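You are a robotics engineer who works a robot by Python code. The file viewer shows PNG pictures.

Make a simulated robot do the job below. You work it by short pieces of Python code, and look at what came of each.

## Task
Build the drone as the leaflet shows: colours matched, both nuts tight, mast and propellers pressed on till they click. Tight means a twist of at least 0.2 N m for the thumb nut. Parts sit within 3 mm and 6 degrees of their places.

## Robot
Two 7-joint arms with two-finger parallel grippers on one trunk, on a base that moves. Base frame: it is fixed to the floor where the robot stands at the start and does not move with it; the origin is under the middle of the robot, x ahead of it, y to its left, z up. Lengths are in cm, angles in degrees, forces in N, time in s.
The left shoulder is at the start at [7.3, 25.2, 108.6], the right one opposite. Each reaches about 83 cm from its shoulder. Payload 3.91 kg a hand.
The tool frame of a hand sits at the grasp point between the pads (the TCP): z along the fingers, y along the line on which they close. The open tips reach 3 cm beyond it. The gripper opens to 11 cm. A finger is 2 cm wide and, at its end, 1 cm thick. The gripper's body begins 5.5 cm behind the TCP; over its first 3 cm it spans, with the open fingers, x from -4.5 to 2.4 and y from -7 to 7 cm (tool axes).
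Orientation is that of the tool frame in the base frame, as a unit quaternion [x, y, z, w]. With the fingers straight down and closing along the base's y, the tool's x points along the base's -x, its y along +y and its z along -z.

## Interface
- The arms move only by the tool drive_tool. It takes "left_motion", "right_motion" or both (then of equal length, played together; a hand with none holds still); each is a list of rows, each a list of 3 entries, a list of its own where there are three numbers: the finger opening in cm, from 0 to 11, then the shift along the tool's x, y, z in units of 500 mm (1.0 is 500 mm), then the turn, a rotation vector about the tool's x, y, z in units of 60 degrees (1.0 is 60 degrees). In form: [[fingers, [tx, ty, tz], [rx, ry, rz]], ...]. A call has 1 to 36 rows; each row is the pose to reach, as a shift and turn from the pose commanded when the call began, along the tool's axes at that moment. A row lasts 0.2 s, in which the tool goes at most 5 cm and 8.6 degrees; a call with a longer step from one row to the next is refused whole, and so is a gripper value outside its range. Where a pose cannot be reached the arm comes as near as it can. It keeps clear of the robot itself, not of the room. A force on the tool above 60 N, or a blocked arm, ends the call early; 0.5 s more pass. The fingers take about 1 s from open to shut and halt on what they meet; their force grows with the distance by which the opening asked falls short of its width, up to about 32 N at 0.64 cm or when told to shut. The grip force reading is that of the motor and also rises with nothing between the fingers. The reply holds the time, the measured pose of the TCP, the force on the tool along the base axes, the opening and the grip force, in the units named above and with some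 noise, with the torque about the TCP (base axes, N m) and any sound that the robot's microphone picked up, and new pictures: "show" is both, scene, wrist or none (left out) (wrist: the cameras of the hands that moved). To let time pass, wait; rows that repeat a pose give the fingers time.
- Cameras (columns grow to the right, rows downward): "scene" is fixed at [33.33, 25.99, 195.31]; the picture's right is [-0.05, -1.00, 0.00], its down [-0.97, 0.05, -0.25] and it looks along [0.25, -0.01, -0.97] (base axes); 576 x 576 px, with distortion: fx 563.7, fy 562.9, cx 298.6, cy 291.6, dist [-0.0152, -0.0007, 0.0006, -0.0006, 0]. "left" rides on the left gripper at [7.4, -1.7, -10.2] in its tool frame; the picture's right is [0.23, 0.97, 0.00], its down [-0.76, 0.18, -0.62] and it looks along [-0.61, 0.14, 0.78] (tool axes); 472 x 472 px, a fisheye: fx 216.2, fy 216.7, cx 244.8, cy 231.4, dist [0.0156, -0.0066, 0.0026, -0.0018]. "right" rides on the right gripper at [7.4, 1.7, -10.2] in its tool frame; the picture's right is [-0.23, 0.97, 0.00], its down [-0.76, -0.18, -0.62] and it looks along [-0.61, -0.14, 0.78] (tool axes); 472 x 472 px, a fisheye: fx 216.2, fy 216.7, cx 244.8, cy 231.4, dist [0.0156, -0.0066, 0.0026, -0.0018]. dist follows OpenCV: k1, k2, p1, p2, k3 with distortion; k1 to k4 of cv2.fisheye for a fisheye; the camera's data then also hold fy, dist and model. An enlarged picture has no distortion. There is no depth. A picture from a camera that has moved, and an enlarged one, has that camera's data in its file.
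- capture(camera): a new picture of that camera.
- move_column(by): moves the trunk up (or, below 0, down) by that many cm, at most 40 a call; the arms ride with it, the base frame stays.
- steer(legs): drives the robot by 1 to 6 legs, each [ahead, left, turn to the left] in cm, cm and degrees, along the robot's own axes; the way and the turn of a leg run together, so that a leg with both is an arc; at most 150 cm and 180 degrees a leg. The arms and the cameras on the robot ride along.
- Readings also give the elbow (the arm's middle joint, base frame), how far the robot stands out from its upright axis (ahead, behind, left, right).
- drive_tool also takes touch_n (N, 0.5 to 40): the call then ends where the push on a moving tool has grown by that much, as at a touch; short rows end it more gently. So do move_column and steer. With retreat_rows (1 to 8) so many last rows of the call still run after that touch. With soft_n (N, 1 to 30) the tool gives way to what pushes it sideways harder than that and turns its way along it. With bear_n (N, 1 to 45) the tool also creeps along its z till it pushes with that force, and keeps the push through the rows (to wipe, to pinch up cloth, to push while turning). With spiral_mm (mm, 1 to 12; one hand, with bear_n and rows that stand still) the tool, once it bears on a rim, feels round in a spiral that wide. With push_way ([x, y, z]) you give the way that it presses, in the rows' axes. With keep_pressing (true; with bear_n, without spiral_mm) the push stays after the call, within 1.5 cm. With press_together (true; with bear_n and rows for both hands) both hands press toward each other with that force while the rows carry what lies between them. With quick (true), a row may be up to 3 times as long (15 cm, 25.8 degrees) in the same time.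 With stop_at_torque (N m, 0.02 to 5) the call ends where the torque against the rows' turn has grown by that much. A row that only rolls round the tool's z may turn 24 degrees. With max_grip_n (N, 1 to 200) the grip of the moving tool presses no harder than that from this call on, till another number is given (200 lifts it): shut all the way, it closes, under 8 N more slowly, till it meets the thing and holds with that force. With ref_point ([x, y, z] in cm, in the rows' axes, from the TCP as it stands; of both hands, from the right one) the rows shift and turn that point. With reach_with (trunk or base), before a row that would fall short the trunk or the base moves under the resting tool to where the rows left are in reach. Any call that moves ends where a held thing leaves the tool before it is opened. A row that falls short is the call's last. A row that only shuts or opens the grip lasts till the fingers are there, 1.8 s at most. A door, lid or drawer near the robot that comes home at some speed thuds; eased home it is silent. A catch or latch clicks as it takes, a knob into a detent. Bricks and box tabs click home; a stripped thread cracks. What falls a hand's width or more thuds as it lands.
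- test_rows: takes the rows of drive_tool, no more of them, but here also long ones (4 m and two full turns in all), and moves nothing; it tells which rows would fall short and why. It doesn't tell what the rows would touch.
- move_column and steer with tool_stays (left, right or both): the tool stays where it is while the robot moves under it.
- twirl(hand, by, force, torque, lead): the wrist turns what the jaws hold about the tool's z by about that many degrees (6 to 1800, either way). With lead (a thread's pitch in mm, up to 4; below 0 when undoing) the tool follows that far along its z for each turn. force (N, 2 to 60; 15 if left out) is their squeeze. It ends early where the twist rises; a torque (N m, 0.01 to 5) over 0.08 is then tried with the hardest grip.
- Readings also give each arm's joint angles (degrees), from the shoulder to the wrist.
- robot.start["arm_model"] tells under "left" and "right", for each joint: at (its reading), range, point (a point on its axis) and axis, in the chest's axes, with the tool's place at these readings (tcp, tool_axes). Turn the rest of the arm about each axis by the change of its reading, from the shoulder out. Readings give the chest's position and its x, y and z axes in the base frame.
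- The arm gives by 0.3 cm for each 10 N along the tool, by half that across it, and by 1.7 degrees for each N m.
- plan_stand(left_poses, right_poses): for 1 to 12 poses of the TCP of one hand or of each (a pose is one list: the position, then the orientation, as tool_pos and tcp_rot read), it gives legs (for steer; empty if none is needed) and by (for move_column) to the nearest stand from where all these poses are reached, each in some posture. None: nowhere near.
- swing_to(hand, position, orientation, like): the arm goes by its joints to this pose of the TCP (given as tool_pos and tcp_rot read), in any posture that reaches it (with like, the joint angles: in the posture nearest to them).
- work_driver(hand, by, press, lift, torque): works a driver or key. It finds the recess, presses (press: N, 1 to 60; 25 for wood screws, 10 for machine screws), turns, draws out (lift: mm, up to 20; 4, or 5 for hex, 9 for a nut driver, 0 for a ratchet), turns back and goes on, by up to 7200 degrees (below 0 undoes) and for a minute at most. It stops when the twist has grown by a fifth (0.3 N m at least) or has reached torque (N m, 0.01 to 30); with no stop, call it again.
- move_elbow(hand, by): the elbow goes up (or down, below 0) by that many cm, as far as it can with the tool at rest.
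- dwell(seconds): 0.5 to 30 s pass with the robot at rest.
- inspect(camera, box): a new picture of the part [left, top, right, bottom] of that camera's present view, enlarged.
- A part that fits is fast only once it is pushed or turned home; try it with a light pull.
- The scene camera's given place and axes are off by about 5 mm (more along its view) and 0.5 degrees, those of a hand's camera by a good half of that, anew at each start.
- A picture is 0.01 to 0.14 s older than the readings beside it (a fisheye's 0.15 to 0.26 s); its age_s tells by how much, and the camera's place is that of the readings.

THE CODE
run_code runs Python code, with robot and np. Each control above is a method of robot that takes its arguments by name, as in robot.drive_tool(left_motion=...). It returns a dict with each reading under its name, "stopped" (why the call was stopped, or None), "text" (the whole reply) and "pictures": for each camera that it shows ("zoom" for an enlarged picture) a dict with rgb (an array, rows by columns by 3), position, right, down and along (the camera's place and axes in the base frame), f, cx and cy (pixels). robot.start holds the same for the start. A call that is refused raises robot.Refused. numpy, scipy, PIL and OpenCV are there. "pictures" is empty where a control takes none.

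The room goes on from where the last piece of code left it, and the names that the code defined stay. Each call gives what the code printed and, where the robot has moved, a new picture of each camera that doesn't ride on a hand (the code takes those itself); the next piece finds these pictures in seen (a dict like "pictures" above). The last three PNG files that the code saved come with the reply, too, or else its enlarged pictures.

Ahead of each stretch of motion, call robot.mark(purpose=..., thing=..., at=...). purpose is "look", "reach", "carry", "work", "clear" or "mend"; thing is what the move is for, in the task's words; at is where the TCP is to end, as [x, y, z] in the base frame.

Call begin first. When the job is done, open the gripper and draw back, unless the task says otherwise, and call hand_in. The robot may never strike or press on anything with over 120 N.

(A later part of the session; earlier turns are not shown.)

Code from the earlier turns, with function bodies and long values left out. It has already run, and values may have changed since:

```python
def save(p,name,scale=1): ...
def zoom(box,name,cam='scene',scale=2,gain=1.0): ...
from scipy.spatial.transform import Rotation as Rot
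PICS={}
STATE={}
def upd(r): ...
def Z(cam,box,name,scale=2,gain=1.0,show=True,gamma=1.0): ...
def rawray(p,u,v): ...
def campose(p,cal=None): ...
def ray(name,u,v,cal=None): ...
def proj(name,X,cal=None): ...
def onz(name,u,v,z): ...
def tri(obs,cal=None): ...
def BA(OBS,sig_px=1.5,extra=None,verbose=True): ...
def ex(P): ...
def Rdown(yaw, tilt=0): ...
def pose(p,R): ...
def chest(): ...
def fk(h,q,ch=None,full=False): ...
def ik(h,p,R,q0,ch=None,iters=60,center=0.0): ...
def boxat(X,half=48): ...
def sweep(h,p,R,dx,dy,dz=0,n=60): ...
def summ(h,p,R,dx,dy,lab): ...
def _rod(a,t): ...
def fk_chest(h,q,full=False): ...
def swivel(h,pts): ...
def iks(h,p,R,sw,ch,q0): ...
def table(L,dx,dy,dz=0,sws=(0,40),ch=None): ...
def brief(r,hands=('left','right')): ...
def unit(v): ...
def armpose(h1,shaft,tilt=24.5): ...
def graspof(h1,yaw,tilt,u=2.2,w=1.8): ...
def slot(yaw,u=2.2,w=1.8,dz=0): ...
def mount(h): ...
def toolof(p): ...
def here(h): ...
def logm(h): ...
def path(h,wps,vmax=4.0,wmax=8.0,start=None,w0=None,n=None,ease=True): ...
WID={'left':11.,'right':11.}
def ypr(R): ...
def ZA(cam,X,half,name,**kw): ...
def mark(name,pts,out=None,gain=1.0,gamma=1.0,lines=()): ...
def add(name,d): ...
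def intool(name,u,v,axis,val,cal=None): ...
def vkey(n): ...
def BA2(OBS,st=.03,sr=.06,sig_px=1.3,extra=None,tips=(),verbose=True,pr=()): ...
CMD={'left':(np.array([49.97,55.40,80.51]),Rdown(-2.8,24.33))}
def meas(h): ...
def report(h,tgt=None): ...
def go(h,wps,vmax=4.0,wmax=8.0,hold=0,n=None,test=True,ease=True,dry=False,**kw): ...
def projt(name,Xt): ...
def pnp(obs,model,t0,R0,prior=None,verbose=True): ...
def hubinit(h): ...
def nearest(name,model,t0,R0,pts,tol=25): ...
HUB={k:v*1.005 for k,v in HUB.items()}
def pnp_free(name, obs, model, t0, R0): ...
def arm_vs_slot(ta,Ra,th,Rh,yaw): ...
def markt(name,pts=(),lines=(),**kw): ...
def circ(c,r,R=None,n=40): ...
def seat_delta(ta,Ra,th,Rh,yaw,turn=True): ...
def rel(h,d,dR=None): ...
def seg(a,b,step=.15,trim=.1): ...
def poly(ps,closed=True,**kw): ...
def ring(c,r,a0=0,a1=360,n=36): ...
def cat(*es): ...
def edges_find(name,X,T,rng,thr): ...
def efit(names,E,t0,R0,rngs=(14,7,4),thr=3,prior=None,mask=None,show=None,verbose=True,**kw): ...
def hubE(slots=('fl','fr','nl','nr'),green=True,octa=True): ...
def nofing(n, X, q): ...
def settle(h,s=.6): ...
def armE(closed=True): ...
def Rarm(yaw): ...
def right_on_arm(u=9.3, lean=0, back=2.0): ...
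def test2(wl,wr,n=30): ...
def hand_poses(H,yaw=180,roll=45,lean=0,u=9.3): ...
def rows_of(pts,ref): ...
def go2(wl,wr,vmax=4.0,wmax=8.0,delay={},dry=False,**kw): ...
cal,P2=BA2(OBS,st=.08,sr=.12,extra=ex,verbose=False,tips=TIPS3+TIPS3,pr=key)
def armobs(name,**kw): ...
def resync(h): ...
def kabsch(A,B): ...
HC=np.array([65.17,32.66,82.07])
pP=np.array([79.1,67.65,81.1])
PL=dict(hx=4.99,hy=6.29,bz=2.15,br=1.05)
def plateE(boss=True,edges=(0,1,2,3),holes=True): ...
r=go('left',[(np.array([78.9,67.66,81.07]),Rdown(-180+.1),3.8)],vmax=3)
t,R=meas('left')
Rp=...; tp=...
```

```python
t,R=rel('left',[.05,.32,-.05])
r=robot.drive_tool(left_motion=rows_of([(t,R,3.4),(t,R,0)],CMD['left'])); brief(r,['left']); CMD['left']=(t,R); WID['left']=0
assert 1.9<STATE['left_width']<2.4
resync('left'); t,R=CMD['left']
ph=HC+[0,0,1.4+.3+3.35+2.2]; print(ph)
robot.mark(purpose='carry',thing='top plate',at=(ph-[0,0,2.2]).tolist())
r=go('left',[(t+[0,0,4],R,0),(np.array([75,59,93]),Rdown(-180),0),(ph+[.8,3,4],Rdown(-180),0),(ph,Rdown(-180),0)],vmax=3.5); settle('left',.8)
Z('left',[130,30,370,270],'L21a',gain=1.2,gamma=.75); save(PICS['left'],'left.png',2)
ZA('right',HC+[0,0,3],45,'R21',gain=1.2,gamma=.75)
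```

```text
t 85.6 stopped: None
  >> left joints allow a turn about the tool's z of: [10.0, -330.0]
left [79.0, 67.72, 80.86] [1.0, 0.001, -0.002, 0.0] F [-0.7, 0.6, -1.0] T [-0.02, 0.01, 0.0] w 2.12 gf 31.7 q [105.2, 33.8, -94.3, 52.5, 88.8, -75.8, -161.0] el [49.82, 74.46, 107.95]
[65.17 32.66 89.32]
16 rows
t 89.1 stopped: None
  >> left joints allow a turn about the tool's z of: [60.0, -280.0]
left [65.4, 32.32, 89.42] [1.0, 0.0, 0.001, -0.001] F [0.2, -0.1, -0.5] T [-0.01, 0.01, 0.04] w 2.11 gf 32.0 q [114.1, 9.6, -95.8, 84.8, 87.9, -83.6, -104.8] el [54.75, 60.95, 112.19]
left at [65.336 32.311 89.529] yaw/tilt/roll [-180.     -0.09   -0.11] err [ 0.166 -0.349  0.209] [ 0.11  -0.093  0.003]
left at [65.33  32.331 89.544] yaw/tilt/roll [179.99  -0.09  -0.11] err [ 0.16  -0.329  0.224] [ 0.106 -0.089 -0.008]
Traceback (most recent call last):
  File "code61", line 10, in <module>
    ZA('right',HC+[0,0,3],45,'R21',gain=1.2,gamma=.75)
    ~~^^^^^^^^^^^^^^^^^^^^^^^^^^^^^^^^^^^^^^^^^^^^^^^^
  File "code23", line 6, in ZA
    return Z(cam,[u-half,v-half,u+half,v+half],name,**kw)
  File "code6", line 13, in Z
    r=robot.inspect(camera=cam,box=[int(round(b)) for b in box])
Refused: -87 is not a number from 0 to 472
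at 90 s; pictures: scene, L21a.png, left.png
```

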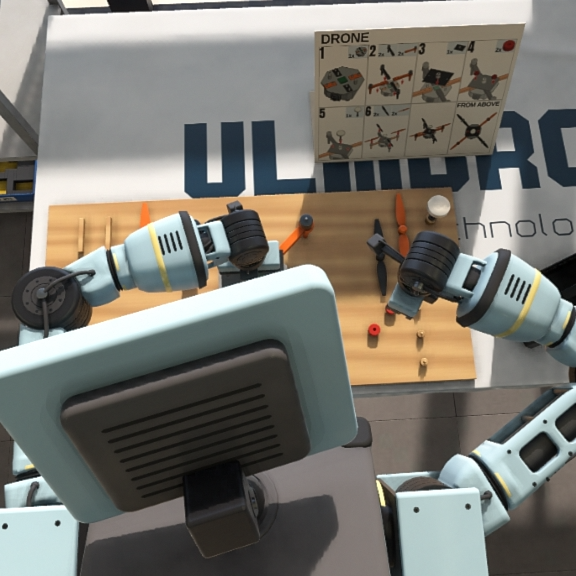

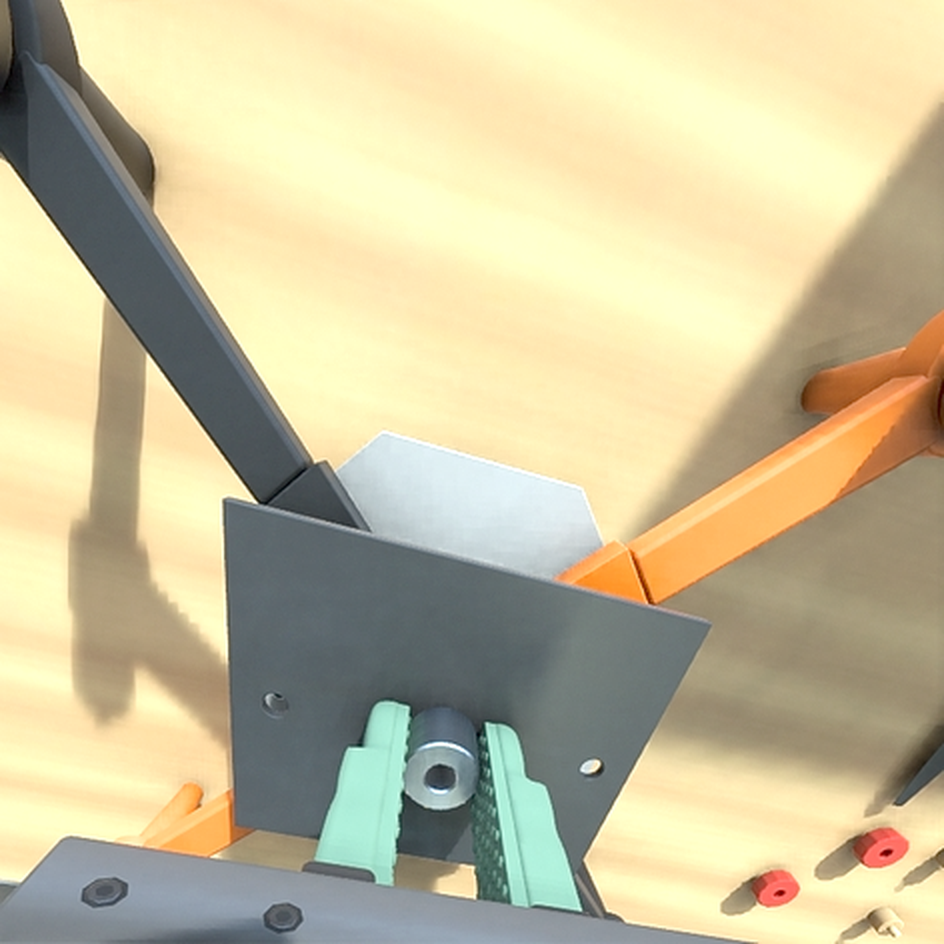

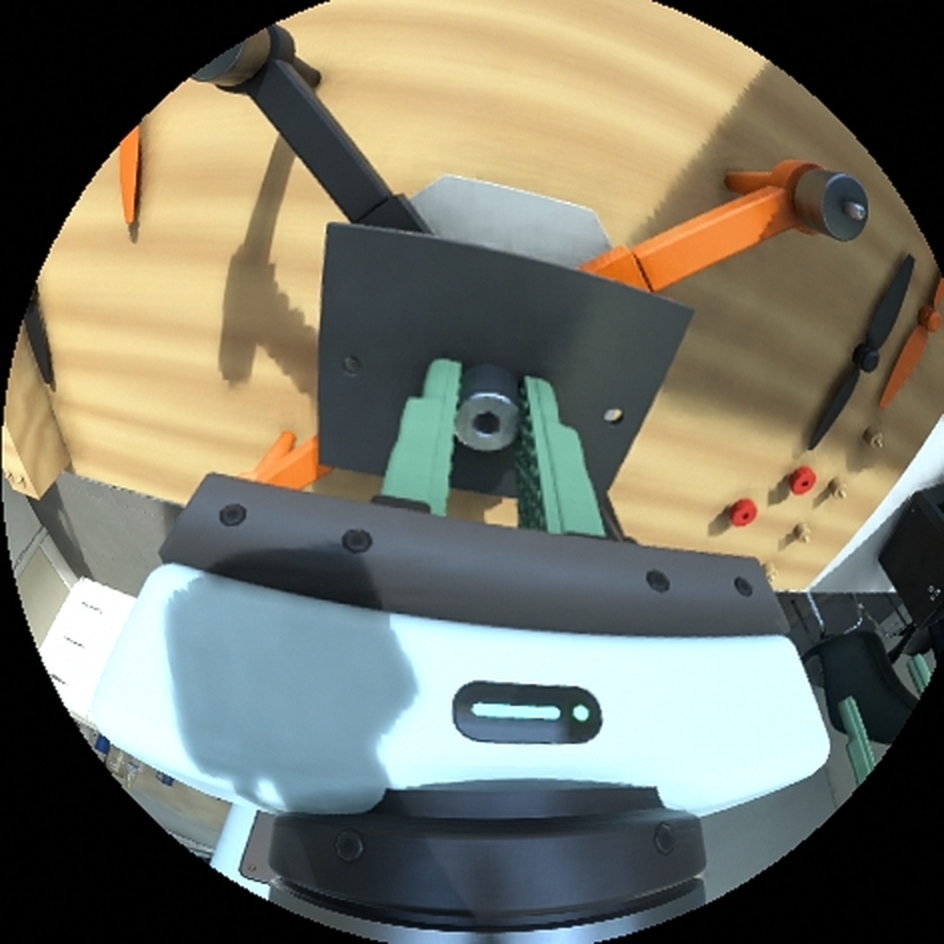

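```python
def ZT(cam,Xt,half,name,**kw):
    here(cam); u,v=projt(cam,np.array(Xt,float))/2
    return Z(cam,np.clip([u-half,v-half,u+half,v+half],0,472),name,**kw)
def hubE_far():
    H_=HUB; a=H_['oct_fl']+(H_['oct_lf']-H_['oct_fl'])*.27; b=H_['oct_fr']+(H_['oct_rf']-H_['oct_fr'])*.27
    return cat(seg(H_['oct_fl'],H_['oct_fr'],step=.1),seg(H_['oct_fl'],a,step=.04),seg(H_['oct_fr'],b,step=.04))
def plate_vs_hub(tp,Rp,th,Rh):
    out=[]
    for s in(1,-1):
        e=Rh.inv().apply(tp+Rp.apply([0,5*s,0])-th)-[0,5*s,0]; out.append(e); print('hole',s,'minus stud foot (hub axes)',e)
    print('turn',np.degrees((Rh.inv()*Rp).as_rotvec())); return np.array(out)
def look_plate(tag,th0,Rh0,tp,Rp,show=True):
    Z('left',[140,60,360,270],tag+'a',show=False); ZT('left',th0+Rh0.apply([6.6,0,0]),62,tag+'e',show=False)
    ZT('left',tp+Rp.apply([0,5,0]),39,tag+'h1',show=False); ZT('left',tp+Rp.apply([0,-5,0]),39,tag+'h2',show=False)
    t,R=meas('left'); Rh1=R.inv()*Rot.from_euler('z',(R*Rh0).as_euler('ZYX')[0])
    th,Rh=efit([tag+'e'],hubE_far(),th0,Rh1,rngs=(25,12,6,4),thr=1.5,prior=[9,9,9,.01,.01,9],show=[tag+'e'] if show else None,gain=1,gamma=1)
    tp,Rp=efit([tag+'a',tag+'h1',tag+'h2'],plateE(edges=(1,3,0)),tp,Rp,rngs=(14,7,4),thr=1.5,show=[tag+'h1',tag+'h2'] if show else None,gain=1.4,gamma=.7)
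    plate_vs_hub(tp,Rp,th,Rh); print('hub',t+R.apply(th),(R*Rh).as_euler('ZYX',degrees=True)); return th,Rh,tp,Rp
th,Rh=hubinit('left')
th,Rh,tp,Rp=look_plate('L22',th,Rh,np.array([0,0,3.3]),Rp)
```

```text
efit t [-0.278 -0.257  7.359] dR [-0.    -0.    -0.203] n 145 med 0.08 inl 144
efit t [-0.001 -0.009  3.318] dR [ 0.179 -0.362  0.082] n 284 med 0.52 inl 244
hole 1 minus stud foot (hub axes) [ 0.27  -0.257  4.045]
hole -1 minus stud foot (hub axes) [ 0.269 -0.257  4.036]
turn [ 0.051 -0.013 -0.007]
hub [65.063 32.602 82.186] [ 0.203 -0.    -0.   ]
at 90 s; pictures: L22e.png, L22h1.png, L22h2.png
```

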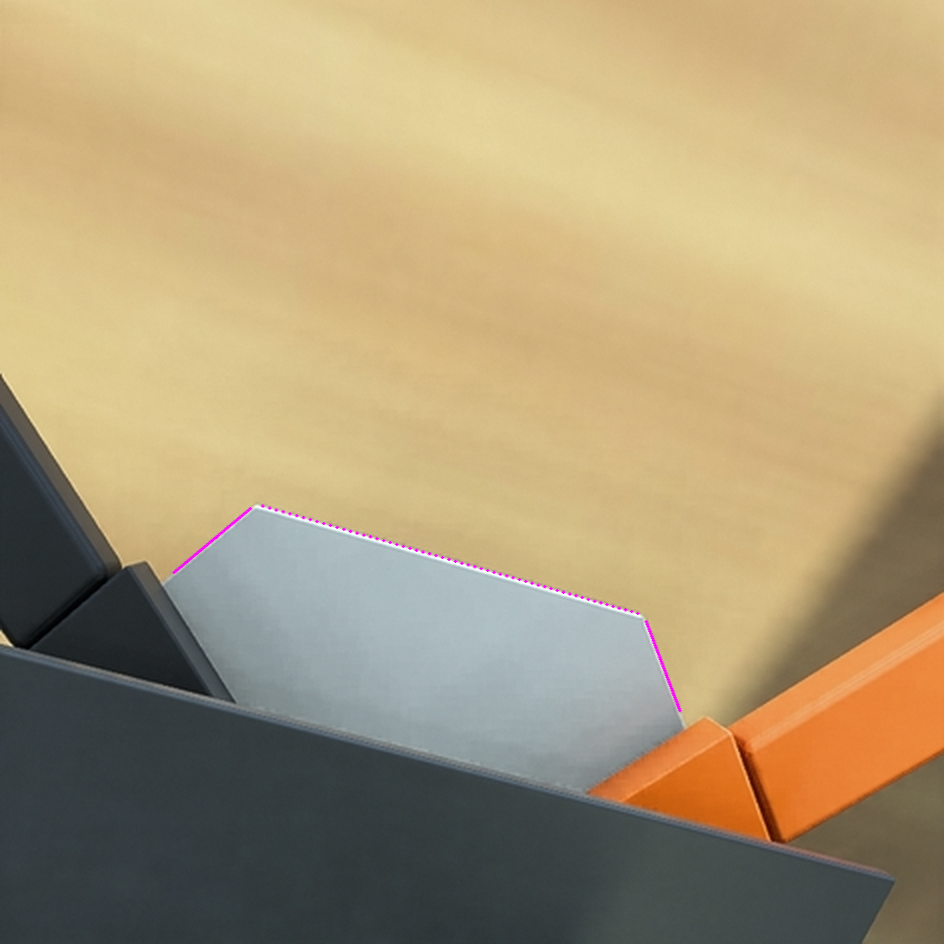

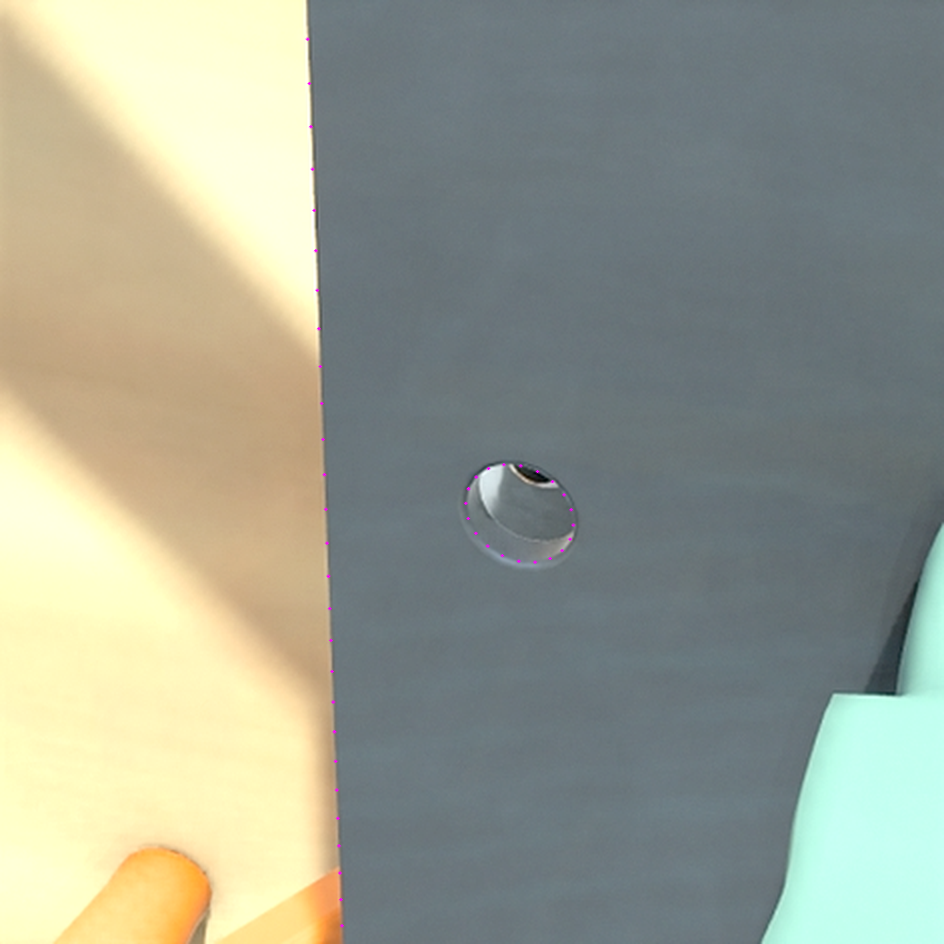

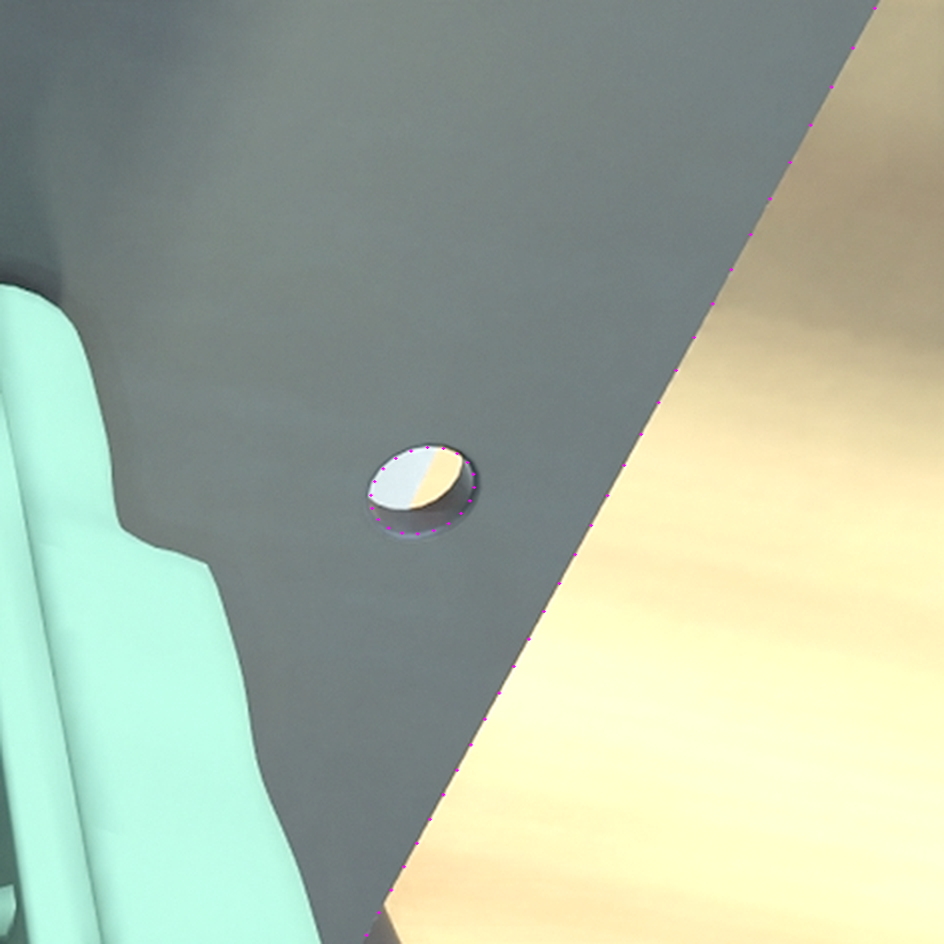

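```python
d=Rh.apply([-.27,.257,-.95])
r=go('left',[(*rel('left',d),0)],n=3,ease=False); settle('left',.5)
th,Rh,tp,Rp=look_plate('L23',th-d,Rh,tp,Rp)
```

```text
3 rows
t 91.0 stopped: None
  >> left joints allow a turn about the tool's z of: [60.0, -290.0]
left [65.01, 32.58, 88.57] [1.0, 0.0, 0.002, -0.001] F [-0.1, 0.0, -0.6] T [-0.03, -0.02, 0.0] w 2.11 gf 31.5 q [113.1, 10.0, -96.4, 85.6, 86.9, -82.8, -104.3] el [54.59, 61.24, 111.3]
left at [64.982 32.509 88.525] yaw/tilt/roll [-179.99   -0.21   -0.13] err [ 0.084 -0.405  0.155] [ 0.135 -0.21   0.009]
left at [65.005 32.492 88.492] yaw/tilt/roll [-179.99   -0.14   -0.13] err [ 0.107 -0.422  0.122] [ 0.127 -0.141  0.015]
efit t [ 0.028 -0.094  6.232] dR [-0.    -0.     0.014] n 145 med 0.08 inl 143
efit t [-0.001 -0.011  3.322] dR [-0.031  0.013  0.011] n 289 med 0.51 inl 241
hole 1 minus stud foot (hub axes) [-0.037 -0.089  2.913]
hole -1 minus stud foot (hub axes) [-0.037 -0.089  2.906]
turn [ 0.041 -0.079 -0.004]
hub [65.048 32.6   82.26 ] [0.212 0.    0.   ]
at 91 s; pictures: scene, L23e.png, L23h1.png, L23h2.png
```

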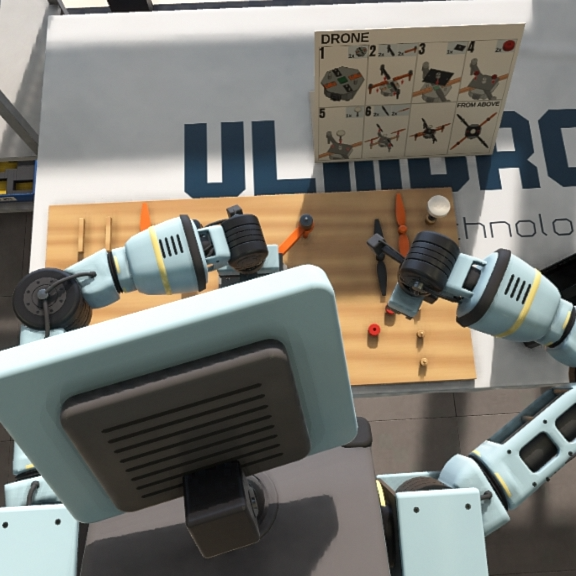

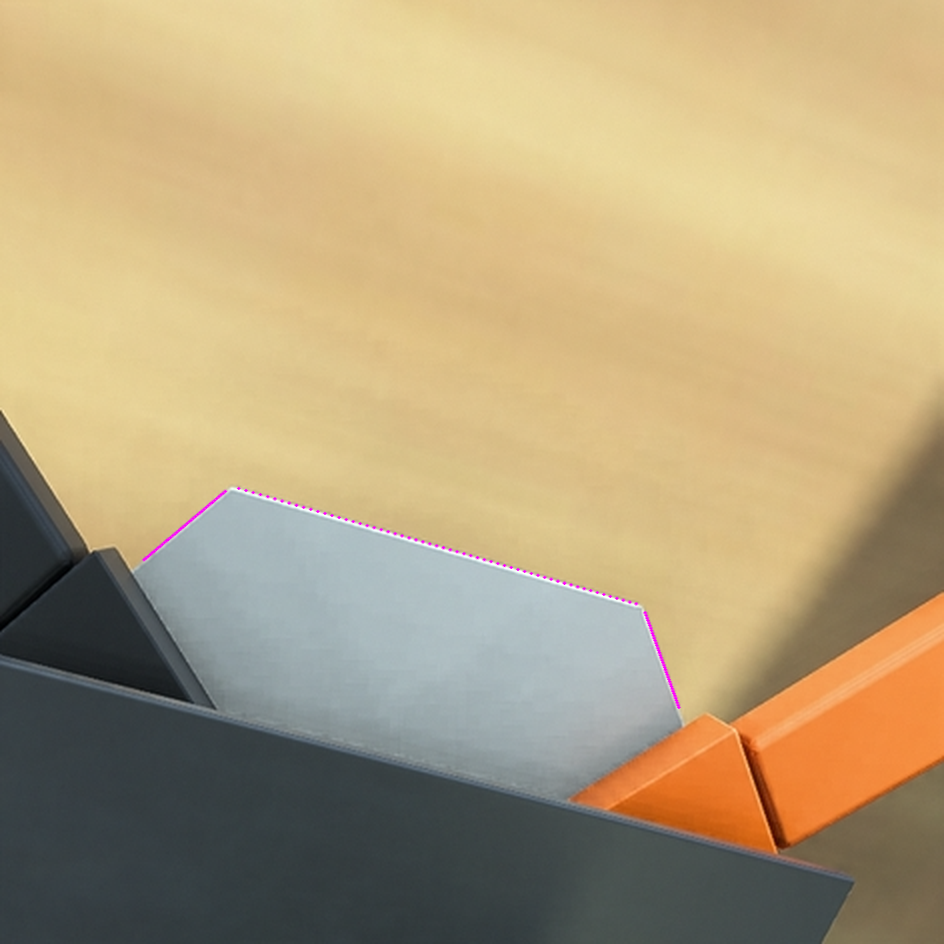

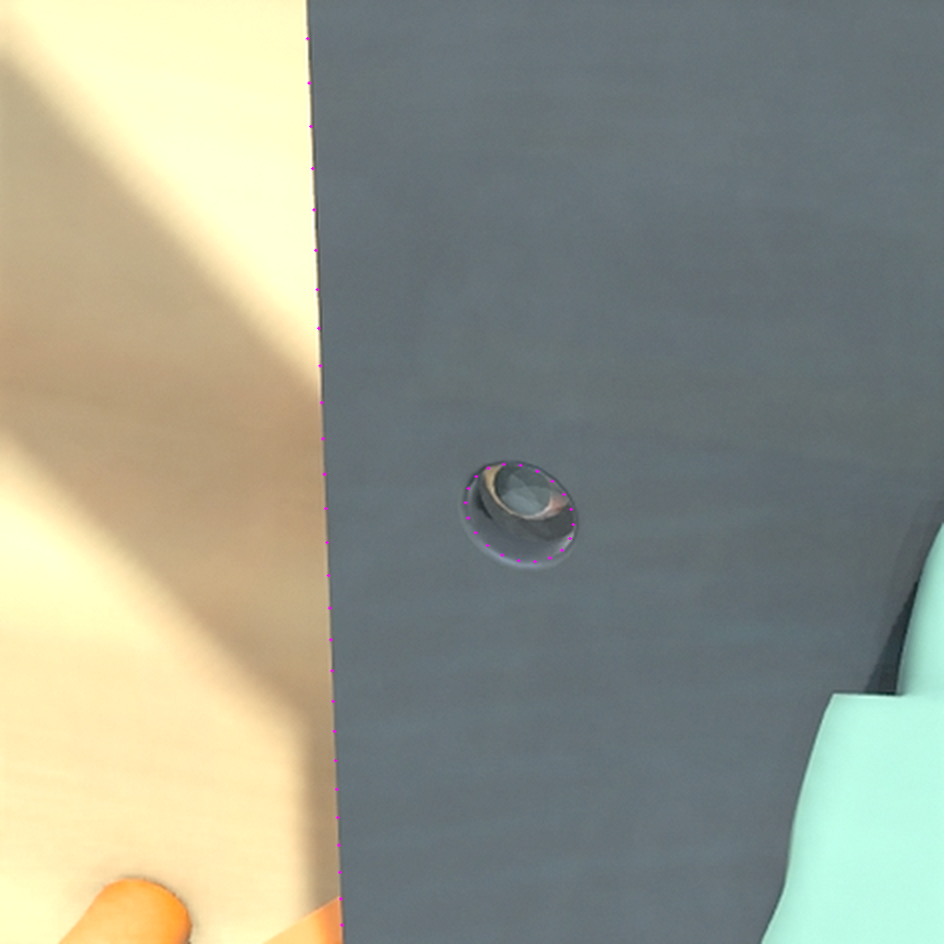

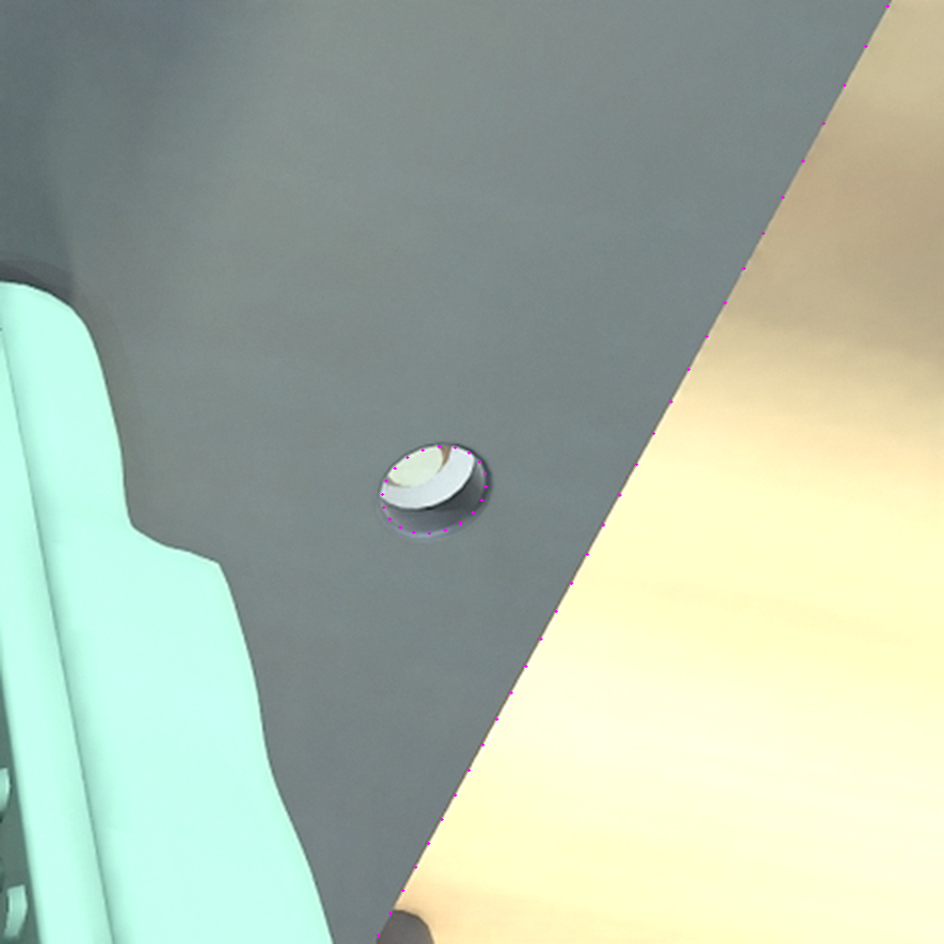

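```python
m0=meas('left')[0]
r=go('left',[(*rel('left',Rh.apply([.03,.08,-.1])),0),(*rel('left',Rh.apply([.03,.08,-1.6])),0)],vmax=.22,touch_n=6)
dm=meas('left')[0]-m0; print('went',dm)
th,Rh,tp,Rp=look_plate('L24',th-Rh.apply(dm),Rh,tp,Rp)
```

```text
10 rows
t 93.7 stopped: None
  >> left joints allow a turn about the tool's z of: [60.0, -280.0]
left [65.16, 32.65, 87.13] [1.0, 0.0, -0.002, -0.001] F [-0.2, 0.1, 4.4] T [-0.02, 0.12, -0.02] w 2.11 gf 32.2 q [111.8, 10.0, -96.9, 85.0, 85.9, -82.0, -104.7] el [54.26, 61.37, 110.49]
left at [65.075 32.671 87.127] yaw/tilt/roll [-179.99    0.17   -0.03] err [ 0.152 -0.32   0.358] [0.035 0.166 0.012]
went [ 0.071  0.179 -1.365]
efit t [0.068 0.054 5.014] dR [-0.    -0.     0.001] n 145 med 0.1 inl 145
efit t [ 0.003 -0.012  3.319] dR [-0.018  0.008 -0.007] n 286 med 0.59 inl 212
hole 1 minus stud foot (hub axes) [-0.061  0.066  1.689]
hole -1 minus stud foot (hub axes) [-0.06   0.066  1.701]
turn [-0.068  0.221  0.005]
hub [65.129 32.62  82.114] [ 0.208  0.    -0.   ]
at 94 s; pictures: scene, L24e.png, L24h1.png, L24h2.png
```

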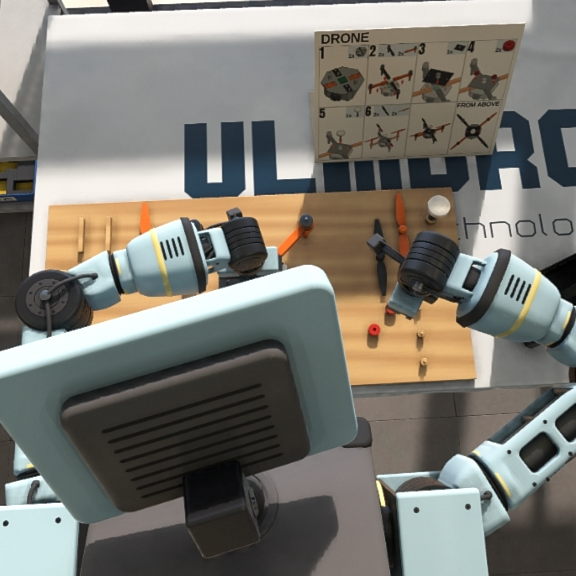

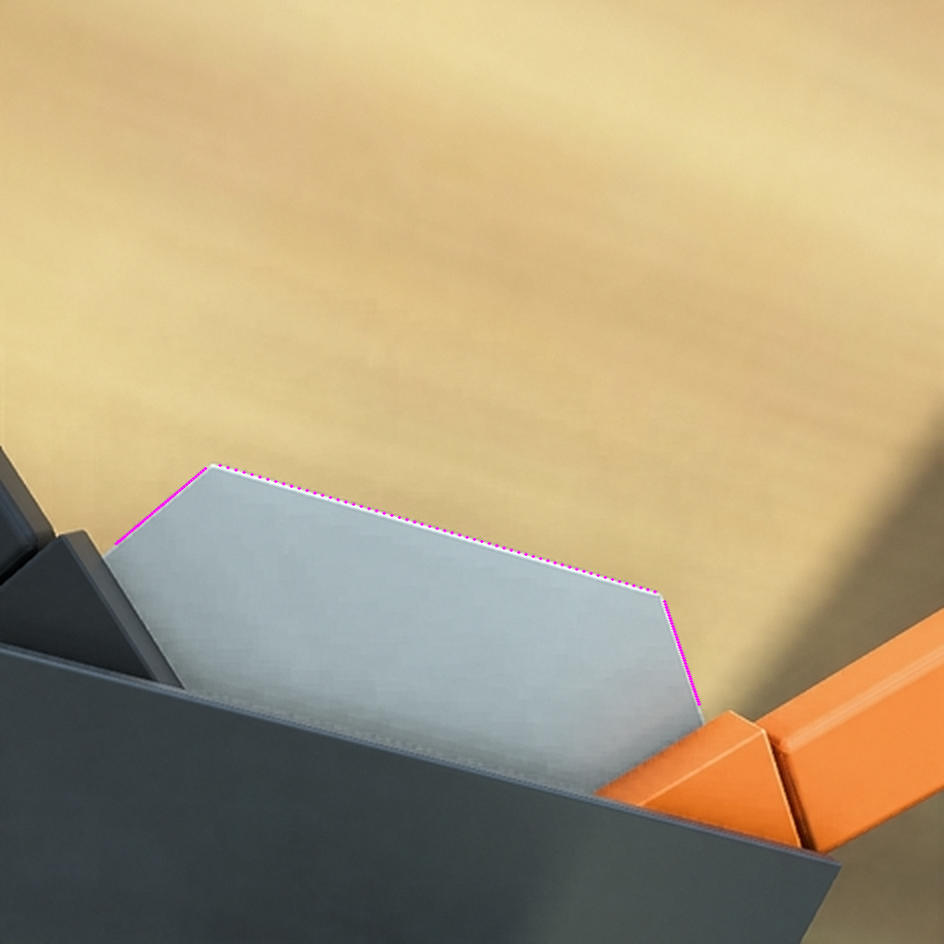

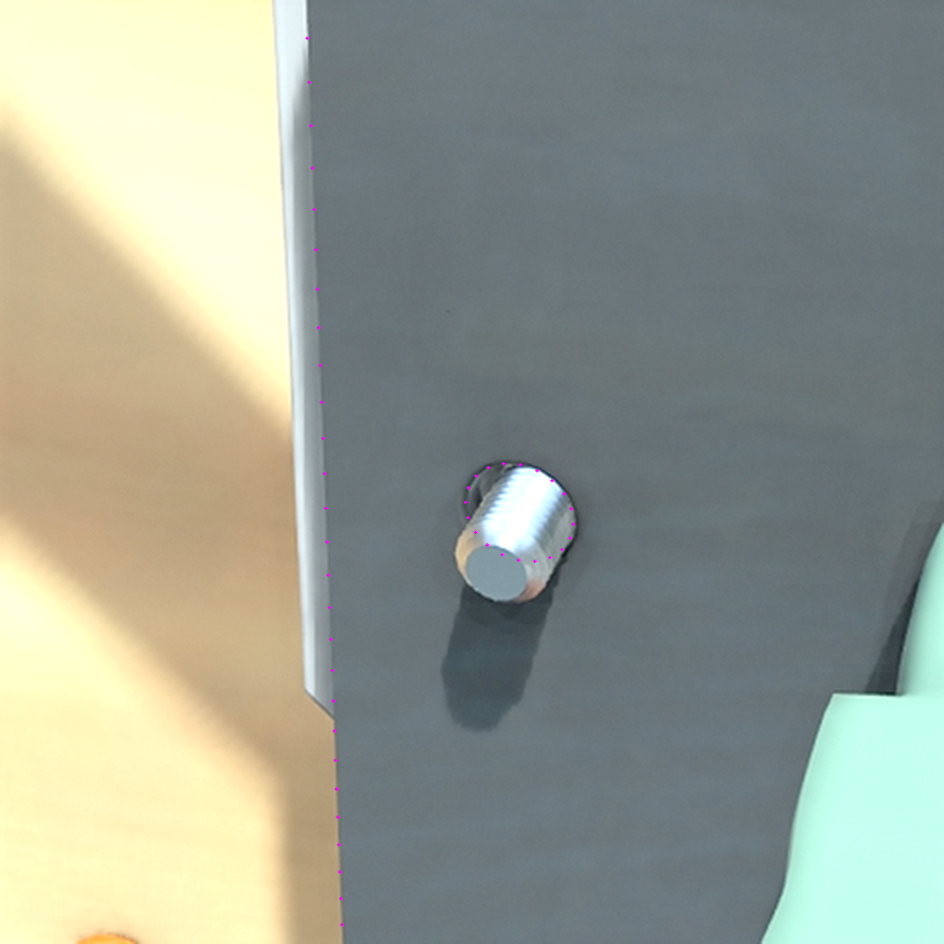

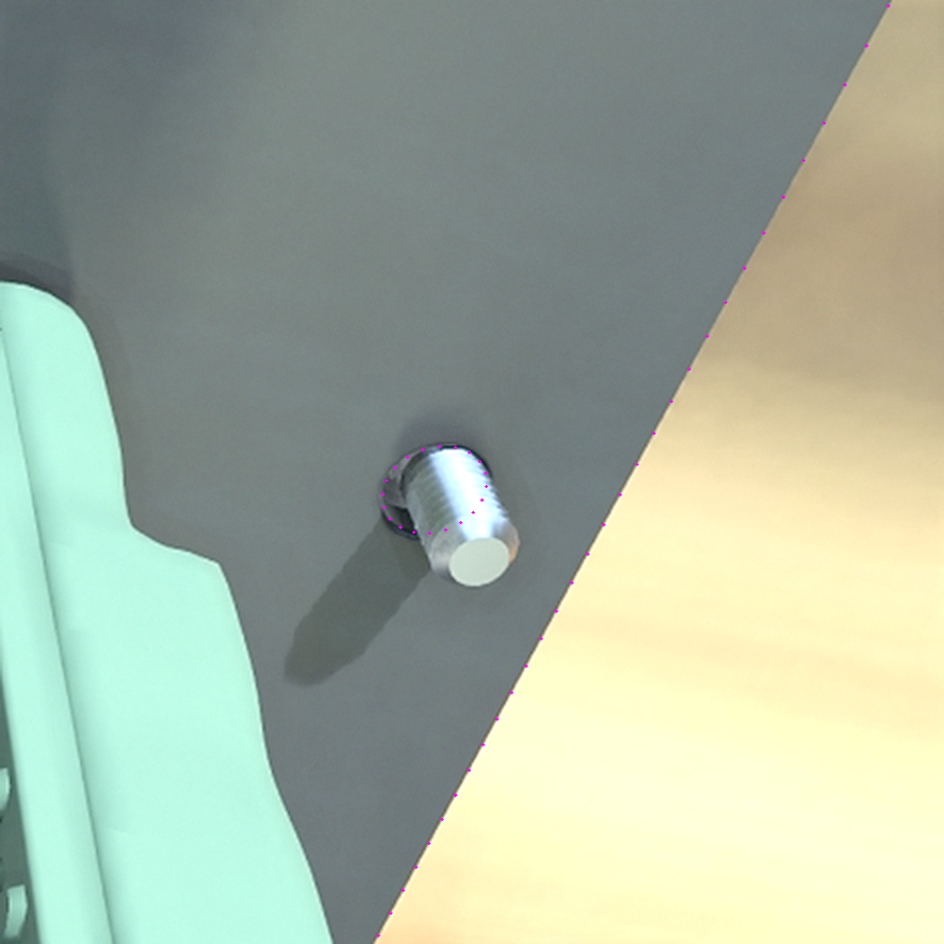

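```python
robot.mark(purpose='clear',thing='top plate',at=[76,52,104])
t,R=CMD['left']; r=go('left',[(t+[0,0,.15],R,3.6)],n=1,ease=False,test=False)
ZA('right',[57,5.5,77.5],42,'R25',gain=1.0,gamma=1.0); mark('R25',[P2['nut1'],P2['nut2']])
save(PICS['S_nuts'],'S_nuts.png',2)
```

```text
1 rows
t 94.4 stopped: None
  >> left joints allow a turn about the tool's z of: [60.0, -280.0]
left [65.08, 32.7, 86.94] [1.0, -0.001, 0.003, -0.001] F [0.5, 0.0, 0.3] T [0.0, 0.0, 0.01] w 3.61 gf 0.0 q [111.8, 10.0, -97.0, 85.2, 85.4, -81.7, -104.5] el [54.33, 61.34, 110.44]
left at [65.087 32.714 87.021] yaw/tilt/roll [179.95  -0.33  -0.01] err [ 0.164 -0.277  0.101] [ 0.014 -0.329 -0.053]
at 94 s; pictures: scene, R25.png, S_nuts.png
```

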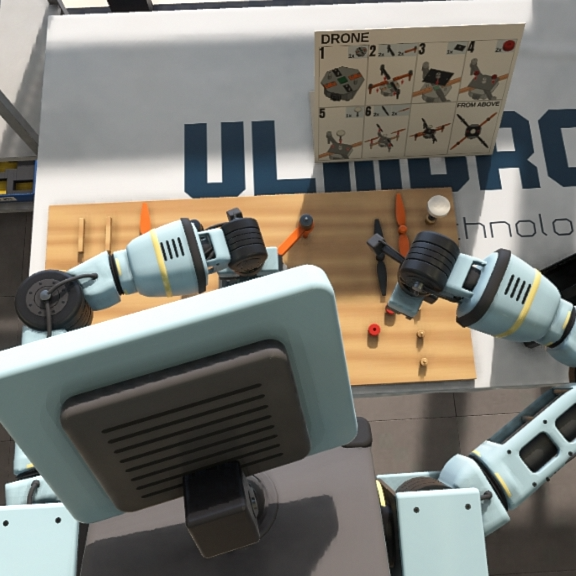

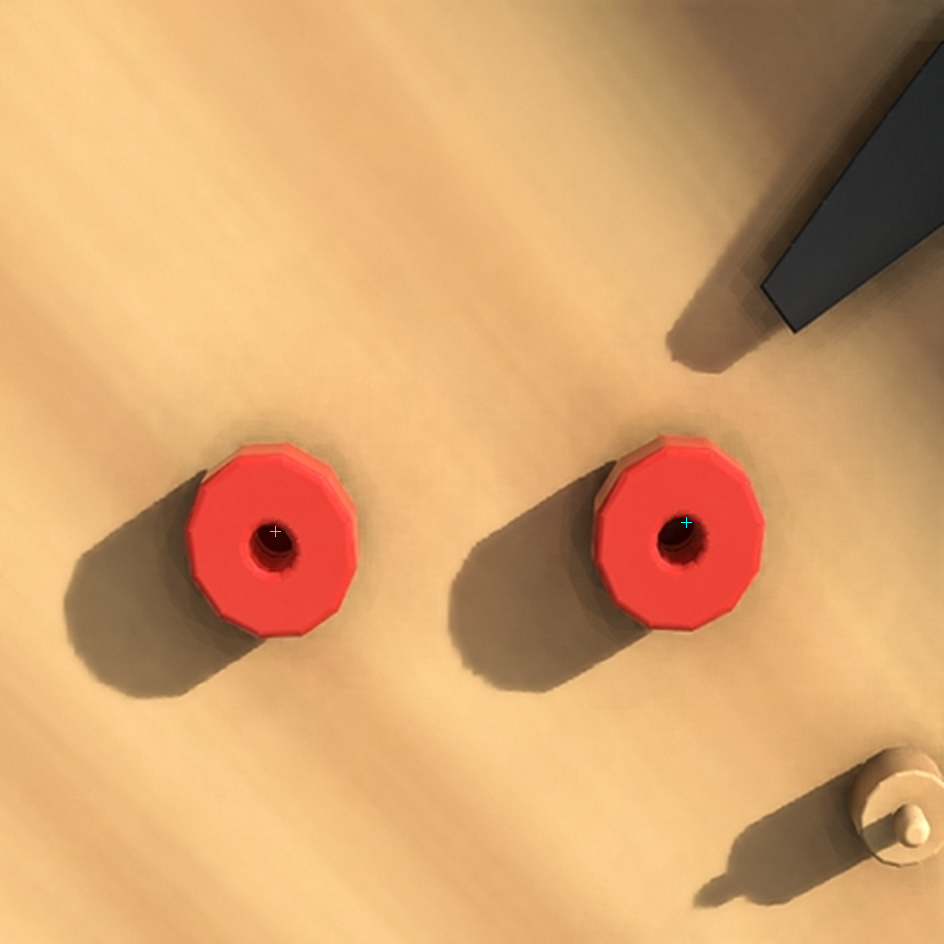

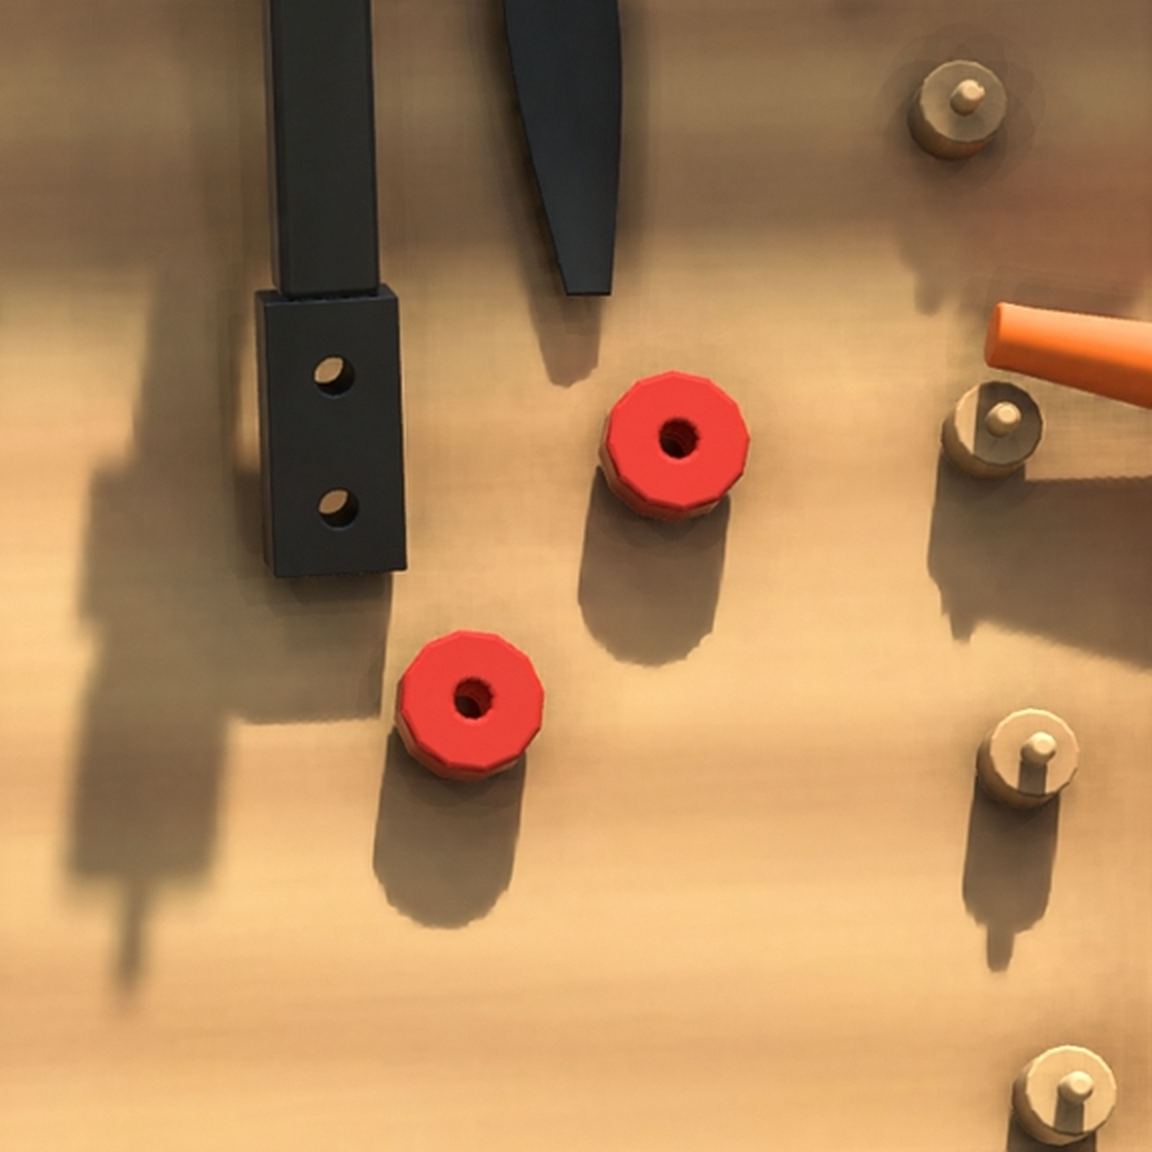

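```python
V2=[(246,444),(290,444),(328,465),(355,507),(358,560),(340,606),(305,635),(262,637),(222,614),(194,572),(188,519),(205,471)]
V1=[(752,476),(765,523),(758,572),(731,612),(690,631),(648,625),(612,594),(594,548)]
for V,c in((V2[3:11],(273,547)),(V1,(682,540))):
    X=np.array([onz('R25',*v,77.55) for v in V]); cc=onz('R25',*c,77.65); a=np.degrees(np.arctan2(*(X-cc)[:,1::-1].T)); print(cc,np.linalg.norm((X-cc)[:,:2],axis=1),a%30)
print(tri([('R25',273,547),('S_nuts',473,698)]),tri([('R25',682,540),('S_nuts',678,438)]),tri([('R25',273,547),('R1c',611,322)]),tri([('R25',682,540),('R2f',72,106)]),tri([('R25',682,540),('L11a',706,206)]))
```

```text
[54.61  7.43 77.65] [1.346 1.265 1.27  1.325 1.328 1.295 1.281 1.29 ] [9.857 7.847 4.994 3.809 4.873 5.278 3.849 0.891]
[59.133  3.354 77.65 ] [1.293 1.246 1.27  1.317 1.325 1.299 1.274 1.308] [27.537 26.754 25.519 25.362 26.053 27.153 24.63  22.892]
(array([54.673,  7.635, 77.766]), [0.2, 0.2]) (array([59.156,  3.66 , 78.125]), [0.19, 0.19]) (array([54.634,  7.449, 77.722]), [0.01, 0.01]) (array([59.197,  3.541, 78.098]), [0.09, 0.09]) (array([59.095,  3.31 , 77.446]), [0.02, 0.02])
at 94 s; pictures: none, as the robot has not moved
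```

```python
resync('left'); resync('right'); t,R=CMD['left']
pn=np.array([54.63,7.45,79.85])
robot.mark(purpose='reach',thing='thumb nut',at=pn.tolist())
wl=[(t+[0,0,4.5],R,4),(np.array([72,46,99]),Rdown(-150),6),(np.array([76,53,104]),Rdown(-122),8)]
wr=[(pn+[0,0,5],Rdown(-45),4.4),(pn,Rdown(-40),4.2)]
r=go2(wl,wr); settle('right',.5)
NUT=dict(r=1.31,h=1.3)
def nutE(ph=15,bottom=True,hole=True):
    a=np.radians(ph+30*np.arange(12)); V=np.stack([np.cos(a),np.sin(a),0*a],1)*NUT['r']
    es=[seg(V[i]+[0,0,-.05],V[(i+1)%12]+[0,0,-.05],step=.1,trim=.08) for i in range(12)]
    if hole: es.append(ring([0,0,0],.36,n=24))
    return cat(*es)
ZT('right',[0,0,2.6],39,'R26',gain=1,gamma=1); save(PICS['right'],'right.png',2)
ZA('left',HC+[0,0,2],45,'L26',gain=1.2,gamma=.75)
```

```text
13 rows
t 97.5 stopped: None
  >> left joints allow a turn about the tool's z of: [90.0, -250.0]
  >> right joints allow a turn about the tool's z of: [250.0, -100.0]
left [75.94, 53.19, 103.95] [0.873, 0.487, -0.002, 0.003] F [-0.9, 0.7, -0.4] T [0.02, 0.01, -0.02] w 7.9 gf 0.1 q [126.3, 28.5, -90.5, 71.2, 97.0, -96.4, -79.1] el [51.22, 71.69, 118.85]
right [54.64, 7.56, 79.72] [0.343, 0.939, -0.002, 0.0] F [0.2, 0.0, -0.4] T [0.04, 0.0, -0.02] w 4.33 gf 0.2 q [101.3, 57.8, -100.9, 122.0, -110.1, 74.7, -71.8] el [41.29, -18.62, 107.9]
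left at [ 75.84   53.192 103.971] yaw/tilt/roll [-121.77    0.33    0.18] err [-0.16   0.192 -0.029] [-0.372  0.02   0.229]
right at [54.697  7.524 79.841] yaw/tilt/roll [-40.08   0.06  -0.19] err [ 0.067  0.074 -0.009] [-0.189  0.074 -0.085]
right at [54.676  7.528 79.871] yaw/tilt/roll [-40.11   0.07  -0.18] err [0.046 0.078 0.021] [-0.182  0.061 -0.112]
at 98 s; pictures: scene, R26.png, right.png, L26.png
```

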